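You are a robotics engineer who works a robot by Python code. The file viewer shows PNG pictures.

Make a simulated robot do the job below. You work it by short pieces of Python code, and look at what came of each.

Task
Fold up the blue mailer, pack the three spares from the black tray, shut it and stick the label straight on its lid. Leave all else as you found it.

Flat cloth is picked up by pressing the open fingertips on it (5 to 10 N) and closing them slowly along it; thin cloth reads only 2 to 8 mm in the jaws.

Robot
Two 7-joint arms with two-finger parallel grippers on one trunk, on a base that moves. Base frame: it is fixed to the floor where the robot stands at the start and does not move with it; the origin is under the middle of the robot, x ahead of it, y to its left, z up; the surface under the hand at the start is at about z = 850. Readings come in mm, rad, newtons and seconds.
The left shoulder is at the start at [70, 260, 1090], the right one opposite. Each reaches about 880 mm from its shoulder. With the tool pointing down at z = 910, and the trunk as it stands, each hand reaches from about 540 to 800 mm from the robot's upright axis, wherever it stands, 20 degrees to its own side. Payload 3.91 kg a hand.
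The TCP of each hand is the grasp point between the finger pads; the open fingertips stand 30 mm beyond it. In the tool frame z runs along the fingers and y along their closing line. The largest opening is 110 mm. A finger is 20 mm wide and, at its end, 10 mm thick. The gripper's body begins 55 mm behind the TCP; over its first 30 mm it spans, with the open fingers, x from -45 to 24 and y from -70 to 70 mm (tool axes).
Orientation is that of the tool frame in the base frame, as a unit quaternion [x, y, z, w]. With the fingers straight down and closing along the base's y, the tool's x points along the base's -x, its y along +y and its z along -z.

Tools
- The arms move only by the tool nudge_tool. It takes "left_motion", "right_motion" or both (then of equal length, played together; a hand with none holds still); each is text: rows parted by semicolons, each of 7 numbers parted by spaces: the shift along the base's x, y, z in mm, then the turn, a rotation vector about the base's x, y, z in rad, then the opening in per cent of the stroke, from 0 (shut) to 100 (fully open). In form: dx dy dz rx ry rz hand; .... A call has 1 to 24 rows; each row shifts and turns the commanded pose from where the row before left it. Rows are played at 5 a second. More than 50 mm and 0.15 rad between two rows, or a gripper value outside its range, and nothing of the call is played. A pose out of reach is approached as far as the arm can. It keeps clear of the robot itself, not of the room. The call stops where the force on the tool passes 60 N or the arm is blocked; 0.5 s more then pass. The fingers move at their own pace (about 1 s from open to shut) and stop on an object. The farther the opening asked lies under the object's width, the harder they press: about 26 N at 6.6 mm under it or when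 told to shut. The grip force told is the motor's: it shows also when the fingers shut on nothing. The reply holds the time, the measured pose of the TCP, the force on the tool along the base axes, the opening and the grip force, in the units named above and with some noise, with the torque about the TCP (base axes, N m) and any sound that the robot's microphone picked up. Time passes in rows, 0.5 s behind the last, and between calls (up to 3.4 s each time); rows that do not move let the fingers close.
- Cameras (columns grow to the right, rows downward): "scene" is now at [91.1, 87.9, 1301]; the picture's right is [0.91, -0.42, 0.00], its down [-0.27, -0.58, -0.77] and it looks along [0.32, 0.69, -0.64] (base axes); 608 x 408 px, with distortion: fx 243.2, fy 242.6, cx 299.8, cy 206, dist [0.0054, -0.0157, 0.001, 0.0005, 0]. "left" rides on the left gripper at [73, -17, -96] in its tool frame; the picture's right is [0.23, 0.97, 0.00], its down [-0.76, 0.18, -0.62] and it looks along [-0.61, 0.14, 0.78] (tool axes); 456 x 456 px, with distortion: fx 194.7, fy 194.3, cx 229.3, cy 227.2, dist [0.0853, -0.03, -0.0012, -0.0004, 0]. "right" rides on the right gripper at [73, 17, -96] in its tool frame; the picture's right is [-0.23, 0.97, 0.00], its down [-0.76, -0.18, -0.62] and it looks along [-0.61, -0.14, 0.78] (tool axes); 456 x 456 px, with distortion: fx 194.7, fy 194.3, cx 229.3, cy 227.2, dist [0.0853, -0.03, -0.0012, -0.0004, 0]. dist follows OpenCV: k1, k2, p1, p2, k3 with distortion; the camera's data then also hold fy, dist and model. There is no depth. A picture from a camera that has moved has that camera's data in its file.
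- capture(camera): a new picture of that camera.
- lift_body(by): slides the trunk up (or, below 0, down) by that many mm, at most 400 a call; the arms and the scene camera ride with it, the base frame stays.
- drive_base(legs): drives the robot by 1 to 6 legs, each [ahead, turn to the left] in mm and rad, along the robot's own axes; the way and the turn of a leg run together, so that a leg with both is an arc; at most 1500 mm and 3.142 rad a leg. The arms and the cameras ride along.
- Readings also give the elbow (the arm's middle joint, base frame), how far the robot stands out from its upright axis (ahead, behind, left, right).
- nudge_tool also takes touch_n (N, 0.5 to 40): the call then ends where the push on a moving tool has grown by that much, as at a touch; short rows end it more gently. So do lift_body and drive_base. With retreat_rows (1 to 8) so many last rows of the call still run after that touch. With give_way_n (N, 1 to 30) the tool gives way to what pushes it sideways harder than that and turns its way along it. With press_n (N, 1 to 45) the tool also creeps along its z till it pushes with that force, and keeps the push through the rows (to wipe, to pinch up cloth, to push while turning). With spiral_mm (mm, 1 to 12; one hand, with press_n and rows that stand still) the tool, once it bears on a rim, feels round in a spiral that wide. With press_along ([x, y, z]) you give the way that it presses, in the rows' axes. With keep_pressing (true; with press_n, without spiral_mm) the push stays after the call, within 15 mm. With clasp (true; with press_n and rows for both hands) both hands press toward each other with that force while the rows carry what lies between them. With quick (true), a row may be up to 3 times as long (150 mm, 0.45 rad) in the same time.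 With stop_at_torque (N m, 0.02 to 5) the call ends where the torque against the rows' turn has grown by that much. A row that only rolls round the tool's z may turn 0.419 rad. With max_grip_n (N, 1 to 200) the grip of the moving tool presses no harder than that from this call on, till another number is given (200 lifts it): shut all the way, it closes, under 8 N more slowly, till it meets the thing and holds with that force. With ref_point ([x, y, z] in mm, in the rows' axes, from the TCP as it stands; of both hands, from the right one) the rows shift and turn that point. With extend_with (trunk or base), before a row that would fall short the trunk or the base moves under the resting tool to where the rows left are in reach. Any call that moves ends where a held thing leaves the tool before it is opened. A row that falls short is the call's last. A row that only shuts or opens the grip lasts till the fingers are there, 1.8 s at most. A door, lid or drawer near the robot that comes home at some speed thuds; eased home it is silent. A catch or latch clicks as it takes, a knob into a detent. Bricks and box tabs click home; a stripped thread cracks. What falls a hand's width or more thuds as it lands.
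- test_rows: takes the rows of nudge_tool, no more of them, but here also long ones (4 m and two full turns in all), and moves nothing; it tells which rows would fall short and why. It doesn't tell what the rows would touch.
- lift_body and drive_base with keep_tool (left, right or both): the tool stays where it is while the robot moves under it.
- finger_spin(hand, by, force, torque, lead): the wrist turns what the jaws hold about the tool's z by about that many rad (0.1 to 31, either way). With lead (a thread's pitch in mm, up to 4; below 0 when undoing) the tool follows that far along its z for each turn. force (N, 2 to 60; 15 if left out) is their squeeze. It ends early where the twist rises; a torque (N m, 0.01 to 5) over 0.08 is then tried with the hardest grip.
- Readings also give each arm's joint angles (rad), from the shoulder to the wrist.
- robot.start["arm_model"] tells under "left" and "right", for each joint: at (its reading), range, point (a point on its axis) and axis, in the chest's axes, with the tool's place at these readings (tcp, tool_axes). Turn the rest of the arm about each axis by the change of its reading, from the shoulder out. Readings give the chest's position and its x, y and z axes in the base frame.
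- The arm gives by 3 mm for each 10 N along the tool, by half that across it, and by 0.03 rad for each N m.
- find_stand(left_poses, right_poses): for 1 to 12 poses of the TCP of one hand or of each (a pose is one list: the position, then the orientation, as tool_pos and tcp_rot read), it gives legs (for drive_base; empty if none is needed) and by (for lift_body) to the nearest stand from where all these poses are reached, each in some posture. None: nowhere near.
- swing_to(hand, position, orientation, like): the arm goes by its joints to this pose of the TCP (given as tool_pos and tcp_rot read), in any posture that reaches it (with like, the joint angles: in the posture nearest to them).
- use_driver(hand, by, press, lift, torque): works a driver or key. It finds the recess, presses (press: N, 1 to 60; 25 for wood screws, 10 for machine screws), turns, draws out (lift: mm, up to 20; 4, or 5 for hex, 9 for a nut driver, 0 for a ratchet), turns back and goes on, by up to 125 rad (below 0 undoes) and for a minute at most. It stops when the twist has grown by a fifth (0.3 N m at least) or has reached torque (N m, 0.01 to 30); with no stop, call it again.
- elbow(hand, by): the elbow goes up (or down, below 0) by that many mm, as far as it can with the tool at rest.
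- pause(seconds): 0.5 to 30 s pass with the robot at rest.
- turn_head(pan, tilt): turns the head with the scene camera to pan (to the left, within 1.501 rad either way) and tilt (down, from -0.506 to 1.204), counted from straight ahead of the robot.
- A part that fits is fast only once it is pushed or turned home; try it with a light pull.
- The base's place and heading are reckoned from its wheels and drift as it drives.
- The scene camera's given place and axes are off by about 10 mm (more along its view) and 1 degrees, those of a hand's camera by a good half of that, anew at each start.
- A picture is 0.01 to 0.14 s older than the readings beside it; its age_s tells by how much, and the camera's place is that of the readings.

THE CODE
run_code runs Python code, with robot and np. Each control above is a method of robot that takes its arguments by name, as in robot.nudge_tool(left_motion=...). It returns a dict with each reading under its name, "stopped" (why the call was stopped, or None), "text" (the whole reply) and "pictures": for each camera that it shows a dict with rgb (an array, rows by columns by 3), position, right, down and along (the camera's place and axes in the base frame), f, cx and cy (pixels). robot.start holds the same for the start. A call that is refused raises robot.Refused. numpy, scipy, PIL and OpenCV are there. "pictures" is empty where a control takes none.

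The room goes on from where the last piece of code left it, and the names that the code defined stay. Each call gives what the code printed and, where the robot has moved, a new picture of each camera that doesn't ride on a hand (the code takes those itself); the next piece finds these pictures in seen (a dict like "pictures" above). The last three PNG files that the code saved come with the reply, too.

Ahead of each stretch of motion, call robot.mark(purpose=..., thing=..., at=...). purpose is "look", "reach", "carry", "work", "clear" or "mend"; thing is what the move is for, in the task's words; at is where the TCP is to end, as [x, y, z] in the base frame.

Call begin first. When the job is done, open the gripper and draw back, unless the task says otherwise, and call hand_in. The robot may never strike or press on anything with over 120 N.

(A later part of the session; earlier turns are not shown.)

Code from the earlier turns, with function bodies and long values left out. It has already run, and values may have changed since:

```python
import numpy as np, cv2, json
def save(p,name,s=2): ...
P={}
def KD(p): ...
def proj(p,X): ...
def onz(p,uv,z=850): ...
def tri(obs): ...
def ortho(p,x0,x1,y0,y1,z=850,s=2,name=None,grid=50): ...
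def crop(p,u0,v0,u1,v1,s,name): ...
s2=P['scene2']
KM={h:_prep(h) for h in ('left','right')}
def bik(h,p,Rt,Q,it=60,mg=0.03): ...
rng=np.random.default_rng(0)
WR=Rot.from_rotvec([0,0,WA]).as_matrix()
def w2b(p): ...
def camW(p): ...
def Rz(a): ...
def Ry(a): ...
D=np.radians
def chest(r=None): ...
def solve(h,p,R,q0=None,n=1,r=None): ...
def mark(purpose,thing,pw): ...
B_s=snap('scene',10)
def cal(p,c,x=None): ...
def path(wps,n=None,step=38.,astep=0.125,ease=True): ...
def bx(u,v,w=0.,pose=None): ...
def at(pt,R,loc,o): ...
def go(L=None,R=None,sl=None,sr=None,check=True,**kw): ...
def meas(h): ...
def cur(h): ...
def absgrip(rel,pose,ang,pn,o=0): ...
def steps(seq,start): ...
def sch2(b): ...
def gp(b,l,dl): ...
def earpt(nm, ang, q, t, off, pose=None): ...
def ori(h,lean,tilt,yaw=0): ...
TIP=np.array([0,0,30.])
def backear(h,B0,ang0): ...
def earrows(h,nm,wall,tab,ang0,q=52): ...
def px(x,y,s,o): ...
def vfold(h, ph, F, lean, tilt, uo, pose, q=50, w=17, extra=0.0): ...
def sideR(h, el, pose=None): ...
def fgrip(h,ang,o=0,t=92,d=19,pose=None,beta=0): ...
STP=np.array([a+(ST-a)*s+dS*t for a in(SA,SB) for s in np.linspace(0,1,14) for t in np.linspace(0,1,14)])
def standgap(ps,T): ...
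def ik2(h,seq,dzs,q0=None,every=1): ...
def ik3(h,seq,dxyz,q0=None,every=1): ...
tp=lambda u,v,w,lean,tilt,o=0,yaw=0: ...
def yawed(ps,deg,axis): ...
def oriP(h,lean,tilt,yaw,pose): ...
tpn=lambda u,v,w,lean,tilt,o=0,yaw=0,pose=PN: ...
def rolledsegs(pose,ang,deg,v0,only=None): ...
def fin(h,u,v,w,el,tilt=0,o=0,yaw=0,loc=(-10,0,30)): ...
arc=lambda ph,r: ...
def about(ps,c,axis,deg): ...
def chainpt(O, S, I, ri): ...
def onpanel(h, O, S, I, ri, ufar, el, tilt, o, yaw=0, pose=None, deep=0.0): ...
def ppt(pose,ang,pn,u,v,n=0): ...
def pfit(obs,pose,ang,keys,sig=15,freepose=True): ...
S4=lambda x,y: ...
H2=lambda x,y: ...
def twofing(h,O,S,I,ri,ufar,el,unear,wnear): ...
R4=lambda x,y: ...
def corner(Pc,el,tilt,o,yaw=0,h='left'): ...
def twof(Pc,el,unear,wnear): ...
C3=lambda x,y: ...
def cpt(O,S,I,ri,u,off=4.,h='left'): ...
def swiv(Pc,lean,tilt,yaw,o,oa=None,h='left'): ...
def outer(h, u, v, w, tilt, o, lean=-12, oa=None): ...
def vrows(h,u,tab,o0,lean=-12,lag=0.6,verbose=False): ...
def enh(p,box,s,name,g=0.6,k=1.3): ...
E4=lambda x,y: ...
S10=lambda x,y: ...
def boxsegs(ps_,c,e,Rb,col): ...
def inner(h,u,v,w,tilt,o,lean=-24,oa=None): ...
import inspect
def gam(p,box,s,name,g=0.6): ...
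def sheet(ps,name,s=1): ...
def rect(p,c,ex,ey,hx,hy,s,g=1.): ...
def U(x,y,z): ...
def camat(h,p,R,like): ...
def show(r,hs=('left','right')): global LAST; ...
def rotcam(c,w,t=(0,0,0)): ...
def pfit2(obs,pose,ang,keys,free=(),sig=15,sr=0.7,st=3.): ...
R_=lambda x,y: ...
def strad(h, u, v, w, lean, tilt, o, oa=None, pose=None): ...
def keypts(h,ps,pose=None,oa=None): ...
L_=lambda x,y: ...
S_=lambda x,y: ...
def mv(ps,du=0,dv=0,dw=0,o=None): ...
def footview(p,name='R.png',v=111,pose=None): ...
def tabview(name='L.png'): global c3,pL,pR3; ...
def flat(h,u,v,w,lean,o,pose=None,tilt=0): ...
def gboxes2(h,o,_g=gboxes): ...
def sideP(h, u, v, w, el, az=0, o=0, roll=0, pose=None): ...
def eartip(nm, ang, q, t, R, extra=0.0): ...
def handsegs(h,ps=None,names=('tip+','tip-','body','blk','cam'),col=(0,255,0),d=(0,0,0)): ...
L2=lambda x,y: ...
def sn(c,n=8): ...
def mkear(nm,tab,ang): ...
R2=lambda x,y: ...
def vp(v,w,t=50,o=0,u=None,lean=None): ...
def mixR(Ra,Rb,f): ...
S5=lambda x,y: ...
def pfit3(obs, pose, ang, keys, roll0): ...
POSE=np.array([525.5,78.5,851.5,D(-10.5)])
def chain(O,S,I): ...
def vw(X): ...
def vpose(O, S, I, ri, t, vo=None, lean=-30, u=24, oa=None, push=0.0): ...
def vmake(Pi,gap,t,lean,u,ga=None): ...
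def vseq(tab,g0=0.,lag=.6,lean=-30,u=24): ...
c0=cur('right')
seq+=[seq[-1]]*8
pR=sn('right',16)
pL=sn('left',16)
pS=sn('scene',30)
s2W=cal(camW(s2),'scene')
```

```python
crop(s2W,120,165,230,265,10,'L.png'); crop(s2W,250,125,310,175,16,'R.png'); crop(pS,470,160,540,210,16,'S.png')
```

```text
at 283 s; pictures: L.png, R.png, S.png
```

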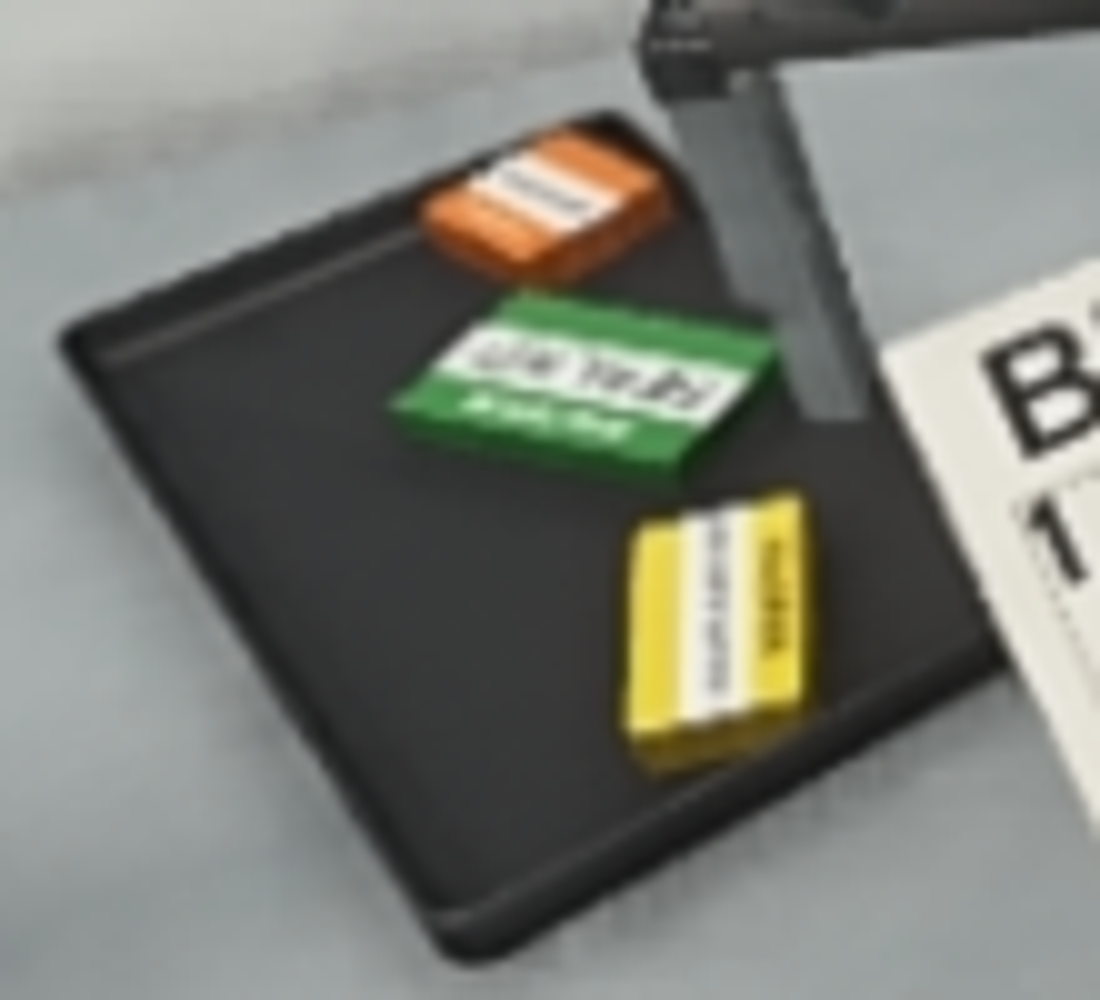

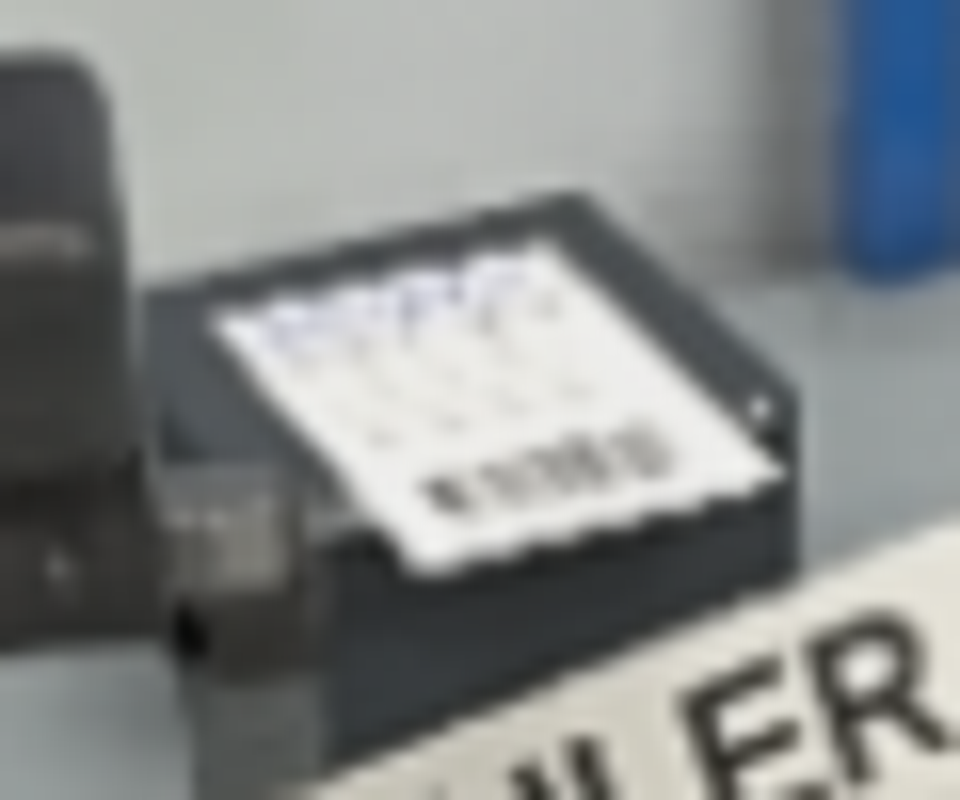

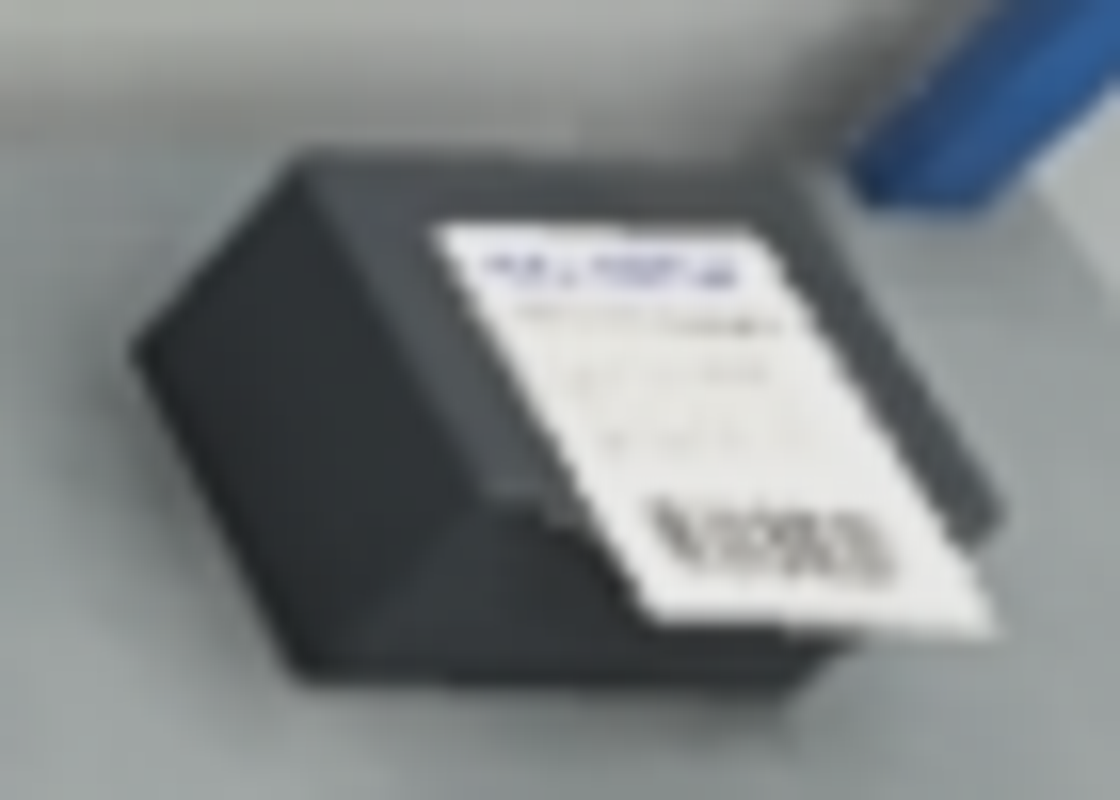

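```python
A_=lambda x,y:px(x,y,10,(365,165)); B_=lambda x,y:px(x,y,10,(120,165))
pts={'yel':[((601,558),(634,523)),((729,571),(801,494)),((757,768),(801,697)),((622,755),(627,736))],
'grn':[((466,276),(519,289)),((686,409),(787,335)),((608,500),(680,459)),((391,361),(390,405))],
'org':[((483,121),(567,127)),((570,207),(665,179)),((478,252),(522,262)),((386,167),(423,212))],
'tray':[((128,205),(55,335)),((507,108),(612,108)),((515,870),(462,965))]}
SP={}
for k,v in pts.items():
    X=np.array([tri([(pS,A_(*a_)),(s2W,B_(*b_))])[0] for a_,b_ in v]); SP[k]=X
    print(k,X.round(0).tolist(),'centre',X.mean(0).round(0),'sides',np.linalg.norm(np.roll(X,-1,0)-X,axis=1).round(0),'dirs',np.degrees(np.arctan2(*(np.roll(X,-1,0)-X)[:,[1,0]].T)).round(0))
A_=lambda x,y:px(x,y,16,(470,160)); B_=lambda x,y:px(x,y,16,(250,125))
for k,v in {'label':[((433,227),(208,320)),((757,232),(548,243)),((1000,637),(787,473)),((652,622),(418,577))],'disp':[((795,160),(575,190)),((1005,515),(797,385))]}.items():
    T_=[tri([(pS,A_(*a_)),(s2W,B_(*b_))]) for a_,b_ in v]; X=np.array([t[0] for t in T_]); SP[k]=X
    print(k,X.round(0).tolist(),np.round([t[1][0] for t in T_],1),'sides',np.linalg.norm(np.roll(X,-1,0)-X,axis=1).round(0),np.degrees(np.arctan2(*(np.roll(X,-1,0)-X)[:,[1,0]].T)).round(0))
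print(onz(pS,A_(130,350)),onz(pS,A_(298,682)),onz(pS,A_(790,692)),onz(pS,A_(925,210)))
print(STP[[0,-1]],np.unique(STP[STP[:,2]>1080].round(0),axis=0)[[0,-1]])
for uv in [(352,1.)]: pass
print('stand top',tri([(pS,px(352,562,5,(455,155))),(s2W,px(414,397,2,(0,0)))]), onz(s2W,px(553,692,2,(0,0))),onz(s2W,px(802,487,2,(0,0))),onz(s2W,px(457,553,2,(0,0))),onz(s2W,px(747,263,2,(0,0)),1080))
print('table',onz(s2W,px(943,535,2,(0,0))),onz(s2W,px(463,812,2,(0,0))))
```

```text
yel [[699.0, -444.0, 840.0], [693.0, -488.0, 839.0], [610.0, -472.0, 841.0], [618.0, -430.0, 839.0]] centre [ 655. -458.  840.] sides [44. 83. 43. 82.] dirs [-98. 169.  80. -10.]
grn [[836.0, -428.0, 834.0], [771.0, -497.0, 835.0], [731.0, -458.0, 832.0], [791.0, -388.0, 836.0]] centre [ 782. -443.  834.] sides [95. 56. 93. 60.] dirs [-133.  136.   49.  -42.]
org [[918.0, -454.0, 838.0], [871.0, -478.0, 837.0], [843.0, -432.0, 840.0], [891.0, -407.0, 837.0]] centre [ 881. -443.  838.] sides [53. 54. 54. 55.] dirs [-153.  121.   28.  -60.]
tray [[873.0, -300.0, 836.0], [930.0, -469.0, 833.0], [575.0, -384.0, 829.0]] centre [ 793. -384.  833.] sides [178. 364. 309.] dirs [-71. 167.  16.]
label [[892.0, -760.0, 892.0], [896.0, -847.0, 889.0], [768.0, -841.0, 891.0], [769.0, -757.0, 891.0]] [6.3 6.3 6.7 5. ] sides [ 86. 128.  84. 124.] [-87. 177.  90.  -2.]
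disp [[919.0, -865.0, 890.0], [807.0, -864.0, 888.0]] [4.9 6.4] sides [112. 112.] [179.  -1.]
[[ 881.005 -699.372  850.   ]] [[ 775.851 -698.719  850.   ]] [[ 776.184 -817.858  850.   ]] [[ 936.937 -932.636  850.   ]]
[[ 305.   -525.    850.  ]
 [ 517.6  -826.75 1085.  ]] [[ 445. -505. 1085.]
 [ 518. -827. 1085.]]
stand top (array([ 429.404, -508.688, 1070.997]), [4.93069059268469, 4.930690592684563]) [[ 279.619 -536.797  850.   ]] [[ 342.566 -890.074  850.   ]] [[ 452.393 -503.407  850.   ]] [[ 482.245 -872.455 1080.   ]]
table [[ 219.391 -972.546  850.   ]] [[ 237.149 -445.865  850.   ]]
at 283 s; pictures: none, as the robot has not moved
```

```python
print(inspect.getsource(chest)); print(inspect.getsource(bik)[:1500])
def stance(dx=0,dy=0,dh=0,z=1421):
    f=dict(LAST); c,Rc=chest(LAST); ax=np.array([83.,1.,0]); Q=Rz(D(dh))
    c2=ax+Q@(c-ax)+[dx,dy,0]; c2[2]=z
    f['chest position']=w2b(c2); f['chest axes']=(WR@Q@Rc).T
    return f
f=stance(); print(chest(f)[0],chest(LAST)[0],np.abs(chest(f)[1]-chest(LAST)[1]).max())
# stand as two slanted sheets
tl=np.array([445,-500,1085.]); tr=np.array([507,-858,1085.]); fl=np.array([305,-525,850.]); fr_=np.array([368,-876,850.]); bl_=np.array([480,-485,850.]); br_=np.array([542,-843,850.])
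STP=np.concatenate([np.linspace(a+(b-a)*t,c+(d-c)*t,18) for a,b,c,d in((tl,fl,tr,fr_),(tl,bl_,tr,br_)) for t in np.linspace(0,1,12)])
def downR(yaw,lean=0):
    # fingers down; camera toward bearing 180+yaw; lean>0 tips the hand toward its camera's side
    return Rz(D(yaw))@Ry(D(-lean))@np.diag([-1.,1,-1])
def sols(h,p,R,f,n=60):
    lo,hi=np.array(robot.start['arm_model'][h]['range']).T
    Q0=rng.uniform(lo+.1,hi-.1,(n,7)); c,Rc=chest(f)
    Q,ep,er,ps=bik(h,Rc.T@(np.array(p,float)-c),Rc.T@R,Q0,it=80); ps=ps@Rc.T+c
    ok=(ep<1)&(er<.01); mg=np.minimum(Q-lo,hi-Q).min(1); ok&=mg>.08
    return [(Q[i],ps[i],standgap(ps[i],np.array(p,float))) for i in np.where(ok)[0]]
def rep(nm,h,p,R,f):
    S=sols(h,p,R,f)
    if not S: print('   ',nm,'none'); return
    S.sort(key=lambda s:-s[2]); b=S[0]; w=S[-1]
    print('   ',nm,len(S),'best gap %.0f'%b[2],b[0].round(2),'elbow',b[1][3].round(0),'worst %.0f'%w[2])
def horR(yaw,pitch=0,flip=1):
    z=np.array([np.cos(D(yaw))*np.cos(D(pitch)),np.sin(D(yaw))*np.cos(D(pitch)),-np.sin(D(pitch))]); x=flip*np.array([-np.sin(D(yaw)),np.cos(D(yaw)),0]); return np.c_[x,np.cross(z,x),z]
for dh,z in ((0,1230),(15,1280),(22,1300),(22,1200)):
    f=stance(dh=dh,z=z); print('heading',dh,'z',z)
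    rep('yel','right',[630,-432,887],downR(-10),f); rep('grn','right',[745,-415,887],downR(47),f); rep('grnL','right',[745,-415,887],downR(-43),f)
    rep('org0','right',[843,-414,887],downR(28,0),f); rep('org20','right',[835,-419,886],downR(28,20),f); rep('orgL20','right',[838,-405,886],downR(-62,20),f)
    for yw in(-90,-70,-55):
        for fl_ in(1,-1):
            R=horR(yw,0,fl_); rep('label%d/%d'%(yw,fl_),'right',np.array([757,-740,930])-R[:,2]*30,R,f)
```

```text
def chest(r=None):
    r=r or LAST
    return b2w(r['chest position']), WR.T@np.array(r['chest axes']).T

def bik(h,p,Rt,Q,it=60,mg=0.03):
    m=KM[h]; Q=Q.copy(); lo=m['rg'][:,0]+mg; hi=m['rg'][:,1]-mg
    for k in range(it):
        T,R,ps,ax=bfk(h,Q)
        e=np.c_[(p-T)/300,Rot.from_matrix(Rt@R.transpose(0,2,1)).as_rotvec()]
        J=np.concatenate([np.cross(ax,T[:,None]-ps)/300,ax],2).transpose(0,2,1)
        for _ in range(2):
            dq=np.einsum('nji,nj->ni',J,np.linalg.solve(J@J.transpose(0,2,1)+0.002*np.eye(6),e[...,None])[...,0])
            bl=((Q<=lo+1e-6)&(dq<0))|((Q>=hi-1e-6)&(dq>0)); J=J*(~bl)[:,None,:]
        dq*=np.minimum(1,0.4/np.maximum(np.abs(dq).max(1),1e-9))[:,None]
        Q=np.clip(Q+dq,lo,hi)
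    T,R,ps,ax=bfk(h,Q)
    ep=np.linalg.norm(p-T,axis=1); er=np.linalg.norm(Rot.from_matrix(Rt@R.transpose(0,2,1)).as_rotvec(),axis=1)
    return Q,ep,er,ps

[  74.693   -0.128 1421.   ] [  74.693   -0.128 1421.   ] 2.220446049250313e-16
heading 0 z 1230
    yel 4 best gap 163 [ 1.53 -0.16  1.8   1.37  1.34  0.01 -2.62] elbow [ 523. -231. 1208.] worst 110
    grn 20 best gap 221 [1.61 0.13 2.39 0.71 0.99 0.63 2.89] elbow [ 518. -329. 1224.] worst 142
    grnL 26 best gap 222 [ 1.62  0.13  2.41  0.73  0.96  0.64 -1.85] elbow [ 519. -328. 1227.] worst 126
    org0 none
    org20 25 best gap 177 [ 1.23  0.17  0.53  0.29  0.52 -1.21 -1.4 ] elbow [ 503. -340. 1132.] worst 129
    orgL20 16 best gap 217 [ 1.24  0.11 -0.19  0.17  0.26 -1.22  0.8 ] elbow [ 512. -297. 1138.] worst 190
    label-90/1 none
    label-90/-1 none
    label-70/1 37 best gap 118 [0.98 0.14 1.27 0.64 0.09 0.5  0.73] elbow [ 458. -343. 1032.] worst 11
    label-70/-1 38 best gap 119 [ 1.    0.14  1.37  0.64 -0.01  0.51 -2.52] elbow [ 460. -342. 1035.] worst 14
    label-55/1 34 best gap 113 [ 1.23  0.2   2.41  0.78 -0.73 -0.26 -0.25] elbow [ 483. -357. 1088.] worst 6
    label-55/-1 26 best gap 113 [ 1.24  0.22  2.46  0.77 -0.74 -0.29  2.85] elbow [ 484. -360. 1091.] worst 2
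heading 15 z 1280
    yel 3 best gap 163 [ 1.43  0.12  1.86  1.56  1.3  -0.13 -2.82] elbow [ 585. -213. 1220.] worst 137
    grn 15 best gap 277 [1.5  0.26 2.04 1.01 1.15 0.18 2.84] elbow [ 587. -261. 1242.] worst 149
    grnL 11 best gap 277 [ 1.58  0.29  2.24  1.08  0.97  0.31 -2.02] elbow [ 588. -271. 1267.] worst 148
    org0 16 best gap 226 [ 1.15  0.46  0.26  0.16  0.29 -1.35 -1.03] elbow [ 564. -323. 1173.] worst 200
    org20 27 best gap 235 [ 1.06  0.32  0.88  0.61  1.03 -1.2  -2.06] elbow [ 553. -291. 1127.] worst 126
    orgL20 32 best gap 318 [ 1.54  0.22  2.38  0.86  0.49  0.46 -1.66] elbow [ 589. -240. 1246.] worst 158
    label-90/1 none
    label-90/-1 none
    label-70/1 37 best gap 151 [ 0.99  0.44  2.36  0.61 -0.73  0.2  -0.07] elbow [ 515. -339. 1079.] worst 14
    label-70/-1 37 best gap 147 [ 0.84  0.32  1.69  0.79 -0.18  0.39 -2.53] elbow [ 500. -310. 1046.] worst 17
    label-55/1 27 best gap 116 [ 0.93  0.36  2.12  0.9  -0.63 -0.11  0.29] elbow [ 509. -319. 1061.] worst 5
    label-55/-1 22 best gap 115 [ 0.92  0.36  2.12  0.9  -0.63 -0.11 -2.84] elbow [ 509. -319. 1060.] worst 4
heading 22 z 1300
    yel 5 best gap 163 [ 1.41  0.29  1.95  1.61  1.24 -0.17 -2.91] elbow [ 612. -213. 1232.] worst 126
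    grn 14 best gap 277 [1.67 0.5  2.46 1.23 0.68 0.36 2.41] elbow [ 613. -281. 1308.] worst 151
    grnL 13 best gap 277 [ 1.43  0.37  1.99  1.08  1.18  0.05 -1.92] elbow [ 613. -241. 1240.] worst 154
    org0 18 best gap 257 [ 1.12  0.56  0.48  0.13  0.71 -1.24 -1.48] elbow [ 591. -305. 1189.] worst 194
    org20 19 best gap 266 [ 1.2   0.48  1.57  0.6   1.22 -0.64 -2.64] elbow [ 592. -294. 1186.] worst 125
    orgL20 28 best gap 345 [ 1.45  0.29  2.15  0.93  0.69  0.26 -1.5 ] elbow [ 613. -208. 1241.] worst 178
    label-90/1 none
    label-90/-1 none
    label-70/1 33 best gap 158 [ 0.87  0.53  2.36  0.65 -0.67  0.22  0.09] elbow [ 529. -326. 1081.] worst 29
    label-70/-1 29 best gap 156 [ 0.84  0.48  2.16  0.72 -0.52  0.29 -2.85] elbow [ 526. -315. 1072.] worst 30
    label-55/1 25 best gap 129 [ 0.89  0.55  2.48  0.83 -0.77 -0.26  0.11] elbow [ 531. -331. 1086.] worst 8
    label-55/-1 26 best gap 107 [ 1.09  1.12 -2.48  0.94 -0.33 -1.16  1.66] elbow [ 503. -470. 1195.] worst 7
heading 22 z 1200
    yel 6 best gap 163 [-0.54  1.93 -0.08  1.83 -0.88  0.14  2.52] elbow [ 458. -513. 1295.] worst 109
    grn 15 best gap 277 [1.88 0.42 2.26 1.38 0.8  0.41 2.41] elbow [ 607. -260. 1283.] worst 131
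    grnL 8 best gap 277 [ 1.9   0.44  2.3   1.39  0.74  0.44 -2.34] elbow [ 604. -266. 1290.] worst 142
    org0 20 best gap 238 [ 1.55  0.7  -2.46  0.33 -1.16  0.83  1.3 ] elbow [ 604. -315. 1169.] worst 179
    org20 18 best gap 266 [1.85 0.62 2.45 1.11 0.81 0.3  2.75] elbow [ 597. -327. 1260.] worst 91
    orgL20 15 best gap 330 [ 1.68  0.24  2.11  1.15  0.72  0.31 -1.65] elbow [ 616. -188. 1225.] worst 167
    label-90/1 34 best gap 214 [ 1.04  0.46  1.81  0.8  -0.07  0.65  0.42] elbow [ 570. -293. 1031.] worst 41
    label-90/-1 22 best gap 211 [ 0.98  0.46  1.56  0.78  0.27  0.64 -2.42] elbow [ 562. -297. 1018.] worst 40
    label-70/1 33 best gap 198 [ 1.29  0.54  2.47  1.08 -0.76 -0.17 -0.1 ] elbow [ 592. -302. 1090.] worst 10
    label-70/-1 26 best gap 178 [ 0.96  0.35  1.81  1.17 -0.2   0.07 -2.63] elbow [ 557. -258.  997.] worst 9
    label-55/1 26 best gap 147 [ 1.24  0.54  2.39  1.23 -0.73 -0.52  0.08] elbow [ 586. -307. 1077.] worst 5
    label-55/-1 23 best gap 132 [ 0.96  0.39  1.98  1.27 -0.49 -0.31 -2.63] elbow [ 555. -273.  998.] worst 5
at 283 s; pictures: none, as the robot has not moved
```

```python
def awayR(yaw,lean=0):
    # fingers down, camera toward bearing yaw; the hand leans away from the camera's side by lean
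    return Rz(D(yaw))@Ry(D(-lean))@np.diag([1.,-1,-1])
print(awayR(-10.5,30).round(2), meas('right')[1].round(2))
def tipP(p,R,o): return at(np.array(p,float),R,TIP,o)
m=meas('right'); DZ=-190
up=(m[0]+Rz(POSE[3])@np.array([-25,-4,88.]),mixR(m[1],awayR(-10.5,22),.7),30)
preY=tipP([625,-432,930-DZ],awayR(-10,8),60)
s1=path([(m[0],m[1],30),up,tipP([520,-160,1080],awayR(-10,14),50),preY],step=45)
print(len(s1)); q=ik3('right',s1,[0,0,0],every=3)
dn=lambda ps:(ps[0]+[0,0,DZ],ps[1],ps[2])
hi_=lambda v,yw,ln:tipP(bx(12,v,115),awayR(yw,ln),0)
route=[dn(preY),tipP([630,-432,858],awayR(-10,8),0),tipP([610,-380,960],awayR(-10,8),0),hi_(-70,-10.5,8),tipP(bx(12,-70,6),awayR(-10.5,8),0),hi_(-70,-10.5,8),tipP([735,-400,930],awayR(47,8),0),tipP([745,-415,858],awayR(47,8),0),tipP([700,-340,960],awayR(40,8),0),hi_(65,-10.5,8),tipP(bx(12,65,6),awayR(-10.5,8),0),hi_(65,-10.5,8),tipP([830,-410,930],awayR(28,25),0),tipP([843,-414,860],awayR(28,25),0),hi_(-6,-10.5,25),tipP(bx(14,-6,8),awayR(-10.5,25),0)]
for a_,b_ in zip(route,route[1:]):
    sq=path([a_,b_],ease=False); q=ik3('right',sq,[0,0,DZ],q0=q,every=99)
```

```text
. 1175.] wrist [ 768. -203. 1171.] stand 254
   4 [ 643. -169.  992.] q [ 1.35 -0.09  0.41  0.19 -1.44 -1.98 -2.07] err 103.8 0.224 elbow [ 520. -240. 1179.] wrist [ 762. -155. 1172.] stand 277
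   5 [ 632. -135.  992.] q [ 1.36 -0.16  0.37  0.18 -1.44 -1.98 -1.92] err 105.8 0.233 elbow [ 518. -211. 1182.] wrist [ 752. -106. 1173.] stand 298
   6 [ 621. -100.  993.] q [ 1.36 -0.23  0.34  0.17 -1.44 -1.98 -1.78] err 105.9 0.235 elbow [ 514. -182. 1184.] wrist [ 738.  -58. 1174.] stand 318
   7 [610. -65. 993.] q [ 1.36 -0.31  0.3   0.17 -1.44 -1.98 -1.63] err 104.1 0.231 elbow [ 506. -153. 1185.] wrist [ 720.  -12. 1175.] stand 337
   8 [599. -31. 994.] q [ 1.35 -0.37  0.27  0.18 -1.44 -1.98 -1.49] err 100.5 0.222 elbow [ 499. -130. 1185.] wrist [ 702.   25. 1174.] stand 350
   9 [589.   4. 994.] q [ 1.34 -0.37  0.24  0.19 -1.44 -1.98 -1.37] err 104.6 0.232 elbow [ 498. -129. 1182.] wrist [ 702.   26. 1170.] stand 350
   10 [578.  39. 995.] q [ 2.04 -0.37 -0.73  0.06 -1.44 -0.78 -1.51] err 349.3 0.528 elbow [ 441. -104. 1410.] wrist [ 656.   29. 1450.] stand 399
   11 [567.  73. 995.] q [ 2.87 -0.37 -0.01  0.06 -1.44 -0.96 -1.83] err 735.7 1.478 elbow [ 207. -123. 1580.] wrist [ 274.   37. 1768.] stand 411
   12 [556. 108. 996.] q [ 2.87 -0.37 -0.02  0.07 -1.44 -0.96 -2.18] err 731.1 1.749 elbow [ 208. -123. 1579.] wrist [ 275.   37. 1768.] stand 411
   13 [545. 142. 996.] q [ 2.87 -0.37 -0.03  0.08 -1.44 -0.96 -2.12] err 728.6 1.750 elbow [ 209. -122. 1579.] wrist [ 275.   38. 1768.] stand 411
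   0 [545. 142. 960.] q [ 2.87 -0.37 -0.03  0.08 -1.44 -0.96 -2.13] err 764.6 1.758 elbow [ 209. -122. 1579.] wrist [ 275.   38. 1768.] stand 411
   1 [545. 142. 924.] q [ 2.87 -0.37 -0.03  0.08 -1.44 -0.96 -2.15] err 800.6 1.772 elbow [ 209. -122. 1579.] wrist [ 275.   38. 1768.] stand 411
   2 [545. 142. 887.] q [ 2.87 -0.37 -0.03  0.08 -1.44 -0.96 -2.17] err 836.6 1.787 elbow [ 209. -122. 1579.] wrist [ 275.   38. 1768.] stand 411
   0 [545. 142. 924.] q [ 2.87 -0.37 -0.03  0.08 -1.44 -0.96 -2.16] err 800.6 1.777 elbow [ 209. -122. 1579.] wrist [ 275.   38. 1768.] stand 411
   1 [545. 142. 960.] q [ 2.87 -0.37 -0.03  0.08 -1.44 -0.96 -2.14] err 764.6 1.762 elbow [ 209. -122. 1579.] wrist [ 275.   38. 1768.] stand 411
   2 [545. 142. 996.] q [ 2.87 -0.37 -0.03  0.08 -1.44 -0.96 -2.11] err 728.6 1.746 elbow [ 209. -122. 1579.] wrist [ 275.   38. 1768.] stand 411
   0 [561. 110. 994.] q [ 2.87 -0.37 -0.04  0.08 -1.44 -0.96 -2.21] err 733.2 1.770 elbow [ 208. -122. 1579.] wrist [ 276.   38. 1768.] stand 411
   1 [577.  77. 992.] q [ 2.87 -0.37 -0.06  0.07 -1.44 -0.96 -2.34] err 739.1 1.809 elbow [ 208. -121. 1579.] wrist [ 278.   38. 1767.] stand 411
   2 [594.  44. 989.] q [ 2.87 -0.37 -0.08  0.06 -1.44 -0.96 -2.44] err 746.7 1.839 elbow [ 207. -121. 1579.] wrist [ 280.   38. 1766.] stand 411
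   3 [610.  11. 987.] q [ 2.87 -0.37 -0.09  0.06 -1.44 -0.96 -2.51] err 757.0 1.846 elbow [ 207. -120. 1579.] wrist [ 280.   38. 1766.] stand 411
   4 [626. -22. 985.] q [ 2.88 -0.37 -0.11  0.06 -1.44 -0.96 -2.56] err 768.8 1.841 elbow [ 206. -120. 1579.] wrist [ 280.   38. 1766.] stand 411
   5 [642. -55. 982.] q [ 1.61 -0.37 -1.42  0.06 -1.44 -0.2  -1.17] err 122.0 0.066 elbow [ 486.  -94. 1250.] wrist [ 717.   -8. 1180.] stand 372
   6 [658. -87. 980.] q [ 1.56 -0.37 -2.15  0.06 -1.44  0.54 -1.16] err 97.4 0.181 elbow [ 488.  -98. 1212.] wrist [ 735.  -60. 1155.] stand 367
   7 [ 674. -120.  978.] q [ 1.56 -0.37 -2.38  0.06 -1.44  0.74 -1.18] err 88.2 0.227 elbow [ 489. -103. 1207.] wrist [ 740.  -75. 1164.] stand 366
   8 [ 690. -153.  976.] q [ 1.56 -0.37 -2.53  0.06 -1.44  0.84 -1.21] err 85.6 0.271 elbow [ 491. -106. 1203.] wrist [ 744.  -84. 1169.] stand 365
   9 [ 706. -186.  973.] q [ 1.56 -0.37 -2.54  0.06 -1.44  0.95 -1.25] err 110.0 0.299 elbow [ 491. -106. 1202.] wrist [ 744.  -84. 1168.] stand 364
   10 [ 722. -219.  971.] q [ 1.56 -0.37 -2.54  0.06 -1.44  1.08 -1.32] err 157.7 0.361 elbow [ 491. -106. 1203.] wrist [ 744.  -84. 1171.] stand 365
   11 [ 738. -252.  969.] q [ 1.58 -0.37 -2.54  0.06 -1.44  0.8  -1.37] err 148.7 0.332 elbow [ 491. -106. 1210.] wrist [ 745.  -84. 1182.] stand 362
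   12 [ 754. -285.  966.] q [ 1.57  0.14 -1.5   0.06 -1.4   0.11 -1.98] err 48.4 0.159 elbow [ 524. -281. 1233.] wrist [ 767. -324. 1156.] stand 266
   13 [ 771. -317.  964.] q [ 1.56  0.2  -1.45  0.06 -1.37  0.09 -2.1 ] err 37.4 0.131 elbow [ 522. -307. 1231.] wrist [ 764. -362. 1151.] stand 247
   14 [ 787. -350.  962.] q [ 1.52  0.28 -1.22  0.06 -1.31 -0.08 -2.26] err 28.0 0.081 elbow [ 517. -336. 1226.] wrist [ 760. -393. 1140.] stand 224
   15 [ 803. -383.  959.] q [ 1.51  0.33 -1.16  0.06 -1.28 -0.1  -2.38] err 14.9 0.042 elbow [ 512. -357. 1222.] wrist [ 755. -425. 1134.] stand 207
   16 [ 819. -416.  957.] q [ 1.5   0.38 -1.13  0.06 -1.24 -0.08 -2.47] err 0.3 0.001 elbow [ 507. -375. 1219.] wrist [ 748. -454. 1129.] stand 192
   0 [ 825. -418.  922.] q [ 1.47  0.4  -1.69  0.26 -1.06  0.36 -2.09] err 0.0 0.000 elbow [ 503. -379. 1192.] wrist [ 754. -456. 1094.] stand 171
   1 [ 832. -420.  887.] q [ 1.43  0.36 -2.05  0.25 -0.8   0.63 -1.81] err 0.0 0.000 elbow [ 503. -368. 1166.] wrist [ 761. -458. 1059.] stand 165
   0 [ 813. -389.  894.] q [ 1.39  0.33 -1.12  0.06 -1.13 -0.07 -2.42] err 7.1 0.019 elbow [ 508. -357. 1180.] wrist [ 750. -427. 1066.] stand 182
   1 [ 793. -358.  901.] q [ 1.43  0.28 -1.36  0.06 -1.19  0.1  -2.24] err 21.0 0.093 elbow [ 515. -335. 1186.] wrist [ 754. -405. 1078.] stand 204
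   2 [ 774. -327.  907.] q [ 1.45  0.24 -1.36  0.06 -1.25  0.06 -2.15] err 35.7 0.154 elbow [ 518. -319. 1193.] wrist [ 759. -378. 1089.] stand 220
   3 [ 755. -296.  914.] q [ 1.47  0.19 -1.36  0.06 -1.3   0.01 -2.05] err 50.6 0.204 elbow [ 521. -300. 1200.] wrist [ 763. -345. 1099.] stand 237
   4 [ 736. -266.  920.] q [ 1.48  0.12 -1.38  0.06 -1.33 -0.03 -1.93] err 65.1 0.245 elbow [ 523. -276. 1205.] wrist [ 766. -307. 1108.] stand 257
   5 [ 716. -235.  927.] q [ 1.51  0.05 -1.46  0.06 -1.38 -0.   -1.8 ] err 77.8 0.286 elbow [ 524. -247. 1213.] wrist [ 767. -266. 1121.] stand 280
   6 [ 697. -204.  934.] q [ 1.53 -0.05 -1.62  0.06 -1.41  0.1  -1.65] err 91.3 0.309 elbow [ 521. -211. 1217.] wrist [ 765. -217. 1132.] stand 305
   7 [ 678. -173.  940.] q [ 1.55 -0.13 -1.62  0.06 -1.44  0.03 -1.51] err 104.6 0.320 elbow [ 516. -180. 1224.] wrist [ 759. -167. 1144.] stand 325
   8 [ 659. -142.  947.] q [ 1.54 -0.22 -1.62  0.06 -1.44 -0.03 -1.38] err 114.8 0.320 elbow [ 507. -147. 1221.] wrist [ 747. -112. 1139.] stand 343
   9 [ 639. -111.  954.] q [ 1.53 -0.37 -1.85  0.06 -1.44  0.1  -1.15] err 122.3 0.324 elbow [ 486.  -95. 1209.] wrist [ 723.  -39. 1131.] stand 367
   10 [620. -80. 960.] q [ 1.55 -0.37 -1.41  0.06 -1.44 -0.34 -1.14] err 138.1 0.277 elbow [ 486.  -94. 1230.] wrist [ 713.   -8. 1148.] stand 369
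   11 [601. -49. 967.] q [ 1.64 -0.37 -1.38  0.06 -1.44 -0.34 -1.14] err 175.6 0.187 elbow [ 485.  -94. 1262.] wrist [ 717.   -6. 1200.] stand 374
   12 [582. -18. 974.] q [ 1.74 -0.37 -1.36  0.06 -1.44 -0.34 -1.12] err 227.7 0.087 elbow [ 480.  -94. 1297.] wrist [ 717.   -4. 1259.] stand 380
   13 [562.  12. 980.] q [ 1.88 -0.37 -1.31  0.06 -1.44 -0.34 -1.12] err 300.7 0.065 elbow [ 467.  -95. 1345.] wrist [ 706.   -1. 1341.] stand 388
   14 [543.  43. 987.] q [ 2.12 -0.37 -1.27  0.06 -1.44 -0.34 -1.24] err 416.5 0.335 elbow [ 431.  -95. 1418.] wrist [ 663.    1. 1469.] stand 403
   15 [524.  74. 994.] q [ 2.89 -0.37 -0.27  0.06 -1.44 -0.91 -1.49] err 729.1 1.105 elbow [ 203. -115. 1577.] wrist [ 287.   38. 1764.] stand 411
   0 [525.  74. 958.] q [ 2.88 -0.37 -0.3   0.06 -1.44 -0.91 -1.94] err 764.5 1.353 elbow [ 203. -115. 1577.] wrist [ 289.   38. 1764.] stand 411
   1 [525.  74. 922.] q [ 2.89 -0.37 -0.32  0.06 -1.44 -0.91 -1.98] err 800.6 1.373 elbow [ 203. -114. 1577.] wrist [ 291.   38. 1763.] stand 411
   2 [526.  74. 887.] q [ 2.89 -0.37 -0.33  0.06 -1.44 -0.91 -2.01] err 836.1 1.389 elbow [ 203. -114. 1577.] wrist [ 292.   38. 1763.] stand 411
at 283 s; pictures: none, as the robot has not moved
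```

```python
def ikq(h,seq,f,q0,label='',quiet=False):
    q=np.array(q0,float); lo,hi=KM[h]['rg'].T; E=0; G=1e9; Mg=9; jm=-1; dq=0
    for p,R,o in seq:
        Q,ep,er,ps=solve(h,p,R,q,r=f); dq=max(dq,np.abs(Q[0]-q).max()); q=Q[0]; E=max(E,ep[0]+100*er[0])
        mg=np.minimum(q-lo,hi-q)
        if mg.min()<Mg: Mg=mg.min(); jm=mg.argmin()+1
        if h=='right': G=min(G,standgap(ps[0],p))
        if E>8: break
    if not quiet: print('  %-8s q'%label,q.round(2),'err %.1f margin %.2f(j%d) dq %.2f'%(E,Mg,jm,dq),'stand %.0f'%G if h=='right' else '','elbow',ps[0,3].round(0))
    return q,E
def chk(h,wps,f,q0=None,names=None):
    q=np.array(LAST[h+'_joint angles']) if q0 is None else q0
    for i,(a_,b_) in enumerate(zip(wps,wps[1:])):
        q,E=ikq(h,path([a_,b_],ease=False),f,q,names[i] if names else str(i))
        if E>8: break
    return q
up=(m[0]+Rz(POSE[3])@np.array([-25,-4,88.]),mixR(m[1],awayR(-10.5,22),.7),30)
for z in(1421,1340,1280):
    f=stance(z=z); print('z',z)
    q,_=ikq('right',[up],stance(),LAST['right_joint angles'],quiet=True)
    for zz in np.linspace(1421,z,5): q,_=ikq('right',[up],stance(z=zz),q,quiet=True)
    chk('right',[up,tipP([625,-432,930],awayR(-10,8),60),tipP([630,-432,858],awayR(-10,8),0),hi_(-70,-10.5,8),tipP(bx(12,-70,6),awayR(-10.5,8),0),hi_(-70,-10.5,8),tipP([735,-410,930],awayR(47,12),0),tipP([745,-415,858],awayR(47,12),0),hi_(65,-10.5,12),tipP(bx(12,65,6),awayR(-10.5,12),0)],f,q,'preY Y hiY putY hi preG G hiG putG'.split())
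```

```text
z 1421
  preY     q [ 0.42  0.09  0.53  1.45 -0.54 -1.75 -2.96] err 0.0 margin 0.03(j7) dq 0.18 stand 107 elbow [ 323. -308. 1089.]
  Y        q [ 0.38  0.17  0.39  1.22 -0.5  -1.49 -2.89] err 0.0 margin 0.08(j7) dq 0.13 stand 92 elbow [ 310. -336. 1088.]
  hiY      q [ 0.27 -0.22 -0.54  1.69 -0.38 -1.95 -2.04] err 0.0 margin 0.05(j6) dq 0.11 stand 116 elbow [ 268. -162. 1076.]
  putY     q [ 0.28 -0.11 -0.67  1.41 -0.37 -1.61 -1.91] err 0.0 margin 0.16(j6) dq 0.12 stand 339 elbow [ 274. -199. 1069.]
  hi       q [ 0.26 -0.23 -0.53  1.69 -0.4  -1.96 -2.02] err 0.0 margin 0.05(j6) dq 0.12 stand 351 elbow [ 268. -160. 1076.]
  preG     q [ 1.13  0.41 -0.73  0.16 -1.15 -0.46 -2.97] err 0.3 margin 0.03(j7) dq 0.84 stand 138 elbow [ 477. -392. 1293.]
  G        q [ 1.13  0.35 -0.65  0.06 -1.   -0.47 -2.97] err 50.4 margin 0.03(j7) dq 0.14 stand 222 elbow [ 484. -371. 1291.]
z 1340
  preY     q [ 0.35  0.16 -0.91  2.1  -0.   -1.98 -2.09] err 26.7 margin 0.03(j6) dq 0.22 stand 232 elbow [ 293. -297.  993.]
z 1280
  preY     q [ 0.25  0.12 -0.69  2.19 -0.18 -1.98 -2.12] err 75.2 margin 0.03(j6) dq 0.12 stand 245 elbow [ 264. -287.  921.]
at 283 s; pictures: none, as the robot has not moved
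```

```python
def allsol(h,p,R,f,n=200):
    lo,hi=KM[h]['rg'].T; c,Rc=chest(f)
    Q,ep,er,ps=bik(h,Rc.T@(np.array(p,float)-c),Rc.T@R,rng.uniform(lo+.1,hi-.1,(n,7)),it=80)
    Q=Q[(ep<1)&(er<.01)]; keep=[]
    for q in Q:
        if all(np.abs(q-k).max()>.12 for k in keep): keep.append(q)
    return np.array(keep)
def broute(h,seq,f,Q):
    lo,hi=KM[h]['rg'].T; c,Rc=chest(f); Q=Q.copy(); E=np.zeros(len(Q)); Mg=np.full(len(Q),9.); G=np.full(len(Q),1e9); DQ=np.zeros(len(Q)); Zm=np.full(len(Q),1e9)
    mask=np.ones(7); mask[3]=0
    for p,R,o in seq:
        Qn,ep,er,ps=bik(h,Rc.T@(p-c),Rc.T@R,Q,it=14); ps=ps@Rc.T+c
        DQ=np.maximum(DQ,np.abs(Qn-Q).max(1)); Q=Qn; E=np.maximum(E,ep+100*er); Mg=np.minimum(Mg,(np.minimum(Q-lo,hi-Q)+9*(1-mask)).min(1)); Zm=np.minimum(Zm,ps[:,3,2])
        pts=np.concatenate([ps[:,3,None]+(ps[:,5,None]-ps[:,3,None])*np.linspace(0,1,8)[None,:,None],ps[:,1,None]+(ps[:,3,None]-ps[:,1,None])*np.linspace(.3,1,5)[None,:,None],ps[:,5,None]+(p-ps[:,5,None])*np.linspace(.2,.6,3)[None,:,None]],1)
        G=np.minimum(G,KD.query(pts.reshape(-1,3))[0].reshape(len(Q),-1).min(1))
    return Q,E,Mg,G,DQ,Zm
from scipy.spatial import cKDTree
KD=cKDTree(STP)
def dense(wps): return sum([path([a_,b_],ease=False,step=45,astep=.15) for a_,b_ in zip(wps,wps[1:])],[])
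def mkroute(Rf,ly,lg,lo_,yg,yo):
    hi_=lambda v,ln:tipP(bx(12,v,115),Rf(-10.5,ln),0); pu=lambda v,ln:tipP(bx(12,v,6),Rf(-10.5,ln),0)
    return [tipP([625,-432,940],Rf(-10,ly),0),tipP([630,-432,858],Rf(-10,ly),0),hi_(-70,ly),pu(-70,ly),hi_(-70,ly),tipP([735,-410,930],Rf(yg,lg),0),tipP([745,-415,858],Rf(yg,lg),0),hi_(65,lg),pu(65,lg),hi_(65,lg),tipP([825,-410,930],Rf(yo,lo_),0),tipP([843,-414,860],Rf(yo,lo_),0),tipP([800,-380,930],Rf(yo,lo_),0),hi_(-6,lo_),pu(-6,lo_)]
import time; t0=time.time()
for nm,Rf in(('toward',downR),('away',awayR)):
  for dh,z in((0,1200),(0,1130),(15,1260)):
    for yg,yo in((47,28),(-43,-62)):
        f=stance(dh=dh,z=z); rt=mkroute(Rf,8,10,24,yg,yo); Q0=allsol('right',rt[0][0],rt[0][1],f,120)
        if not len(Q0): print(nm,dh,z,'none'); continue
        Q,E,Mg,G,DQ,Zm=broute('right',dense(rt),f,Q0); ok=np.where(E<4)[0]
        ok=ok[np.argsort(-np.minimum(Mg[ok],G[ok]/500))]
        print(nm,dh,z,yg,yo,len(Q0),len(ok),*['| %s mg %.2f gap %.0f dq %.2f'%(Q0[i].round(2),Mg[i],G[i],DQ[i]) for i in ok[:2]])
print(time.time()-t0)
```

```text
toward 0 1200 47 28 10 0
toward 0 1200 -43 -62 10 0
toward 0 1130 47 28 12 0
toward 0 1130 -43 -62 10 0
toward 15 1260 47 28 13 0
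toward 15 1260 -43 -62 12 0
away 0 1200 47 28 12 0
away 0 1200 -43 -62 14 0
away 0 1130 47 28 16 0
away 0 1130 -43 -62 14 0
away 15 1260 47 28 17 5 | [ 2.02  1.36 -2.24  1.88 -1.25 -0.09 -0.64] mg 0.03 gap 112 dq 0.27 | [ 1.53  1.4  -1.63  1.87 -1.4  -0.14 -0.67] mg 0.03 gap 93 dq 0.27
away 15 1260 -43 -62 20 6 | [ 2.12  1.34 -2.37  1.89 -1.21 -0.08 -0.63] mg 0.11 gap 116 dq 0.25 | [ 1.92  1.37 -2.1   1.88 -1.29 -0.1  -0.65] mg 0.03 gap 108 dq 0.26
22.029423236846924
at 283 s; pictures: none, as the robot has not moved
```

```python
for nm,Rf in(('away',awayR),('toward',downR)):
  for dh,z,ly,lg,lo_ in((12,1260,12,14,26),(16,1300,12,14,24),(20,1320,12,14,22),(20,1280,10,10,16),(0,1200,12,14,32)):
    for yg,yo in((47,28),(-43,-62)):
        f=stance(dh=dh,z=z); rt=mkroute(Rf,ly,lg,lo_,yg,yo); Q0=allsol('right',rt[0][0],rt[0][1],f,150)
        Q,E,Mg,G,DQ,Zm=broute('right',dense(rt),f,Q0); ok=np.where(E<4)[0]
        ok=ok[np.argsort(-np.minimum(Mg[ok],G[ok]/500))]
        print(nm,dh,z,yg,yo,len(Q0),len(ok),*['| %s mg %.2f gap %.0f dq %.2f'%(Q0[i].round(2),Mg[i],G[i],DQ[i]) for i in ok[:2]])
```

```text
away 12 1260 47 28 19 6 | [ 2.04  1.29 -2.3   1.92 -1.15 -0.14 -0.61] mg 0.03 gap 104 dq 0.27 | [ 2.19  1.23 -2.54  1.93 -1.05 -0.12 -0.58] mg 0.03 gap 113 dq 0.26
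away 12 1260 -43 -62 17 5 | [ 2.17  1.24 -2.5   1.92 -1.07 -0.12 -0.59] mg 0.04 gap 112 dq 0.27 | [ 2.01  1.29 -2.26  1.91 -1.17 -0.15 -0.61] mg 0.03 gap 103 dq 0.28
away 16 1300 47 28 23 10 | [ 1.97  1.41 -2.32  1.92 -1.09 -0.22 -0.66] mg 0.04 gap 116 dq 0.28 | [ 1.84  1.42 -2.16  1.91 -1.13 -0.23 -0.67] mg 0.03 gap 110 dq 0.28
away 16 1300 -43 -62 21 9 | [ 1.97  1.41 -2.32  1.92 -1.09 -0.22 -0.66] mg 0.06 gap 116 dq 0.29 | [ 1.84  1.42 -2.16  1.91 -1.13 -0.23 -0.67] mg 0.03 gap 111 dq 0.30
away 20 1320 47 28 28 12 | [ 2.    1.54 -2.37  1.93 -1.08 -0.27 -0.71] mg 0.05 gap 123 dq 0.29 | [ 1.78  1.54 -2.14  1.92 -1.1  -0.28 -0.71] mg 0.03 gap 118 dq 0.30
away 20 1320 -43 -62 24 12 | [ 1.98  1.54 -2.35  1.93 -1.08 -0.27 -0.71] mg 0.07 gap 123 dq 0.27 | [ 1.77  1.54 -2.13  1.92 -1.1  -0.28 -0.71] mg 0.03 gap 117 dq 0.29
away 20 1280 47 28 30 11 | [ 2.06  1.55 -2.26  1.94 -1.28 -0.2  -0.68] mg 0.15 gap 110 dq 0.28 | [ 1.89  1.55 -2.08  1.94 -1.28 -0.2  -0.68] mg 0.04 gap 107 dq 0.28
away 20 1280 -43 -62 29 10 | [ 2.11  1.55 -2.31  1.94 -1.28 -0.2  -0.68] mg 0.10 gap 112 dq 0.26 | [ 1.6   1.55 -1.79  1.94 -1.29 -0.2  -0.68] mg 0.03 gap 103 dq 0.29
away 0 1200 47 28 15 0
away 0 1200 -43 -62 13 0
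toward 12 1260 47 28 11 0
toward 12 1260 -43 -62 14 0
toward 16 1300 47 28 17 0
toward 16 1300 -43 -62 16 0
toward 20 1320 47 28 18 0
toward 20 1320 -43 -62 20 0
toward 20 1280 47 28 22 0
toward 20 1280 -43 -62 22 0
toward 0 1200 47 28 11 0
toward 0 1200 -43 -62 9 0
at 283 s; pictures: none, as the robot has not moved
```

```python
print(robot.start['stands out'], robot.start['robot x, y, heading'])
gam(pS,(100,320,500,408),3,'S.png',0.6); gam(B_s,(100,290,500,408),3,'L.png',0.6)
sheet([dict(rgb=s1['rgb']) if isinstance(s1,dict) else P['scene']],'R.png',2)
```

```text
[573.0, 284.0, 608.0, 330.0] [3.0, -0.4, 0.002]
at 283 s; pictures: S.png, L.png, R.png
```

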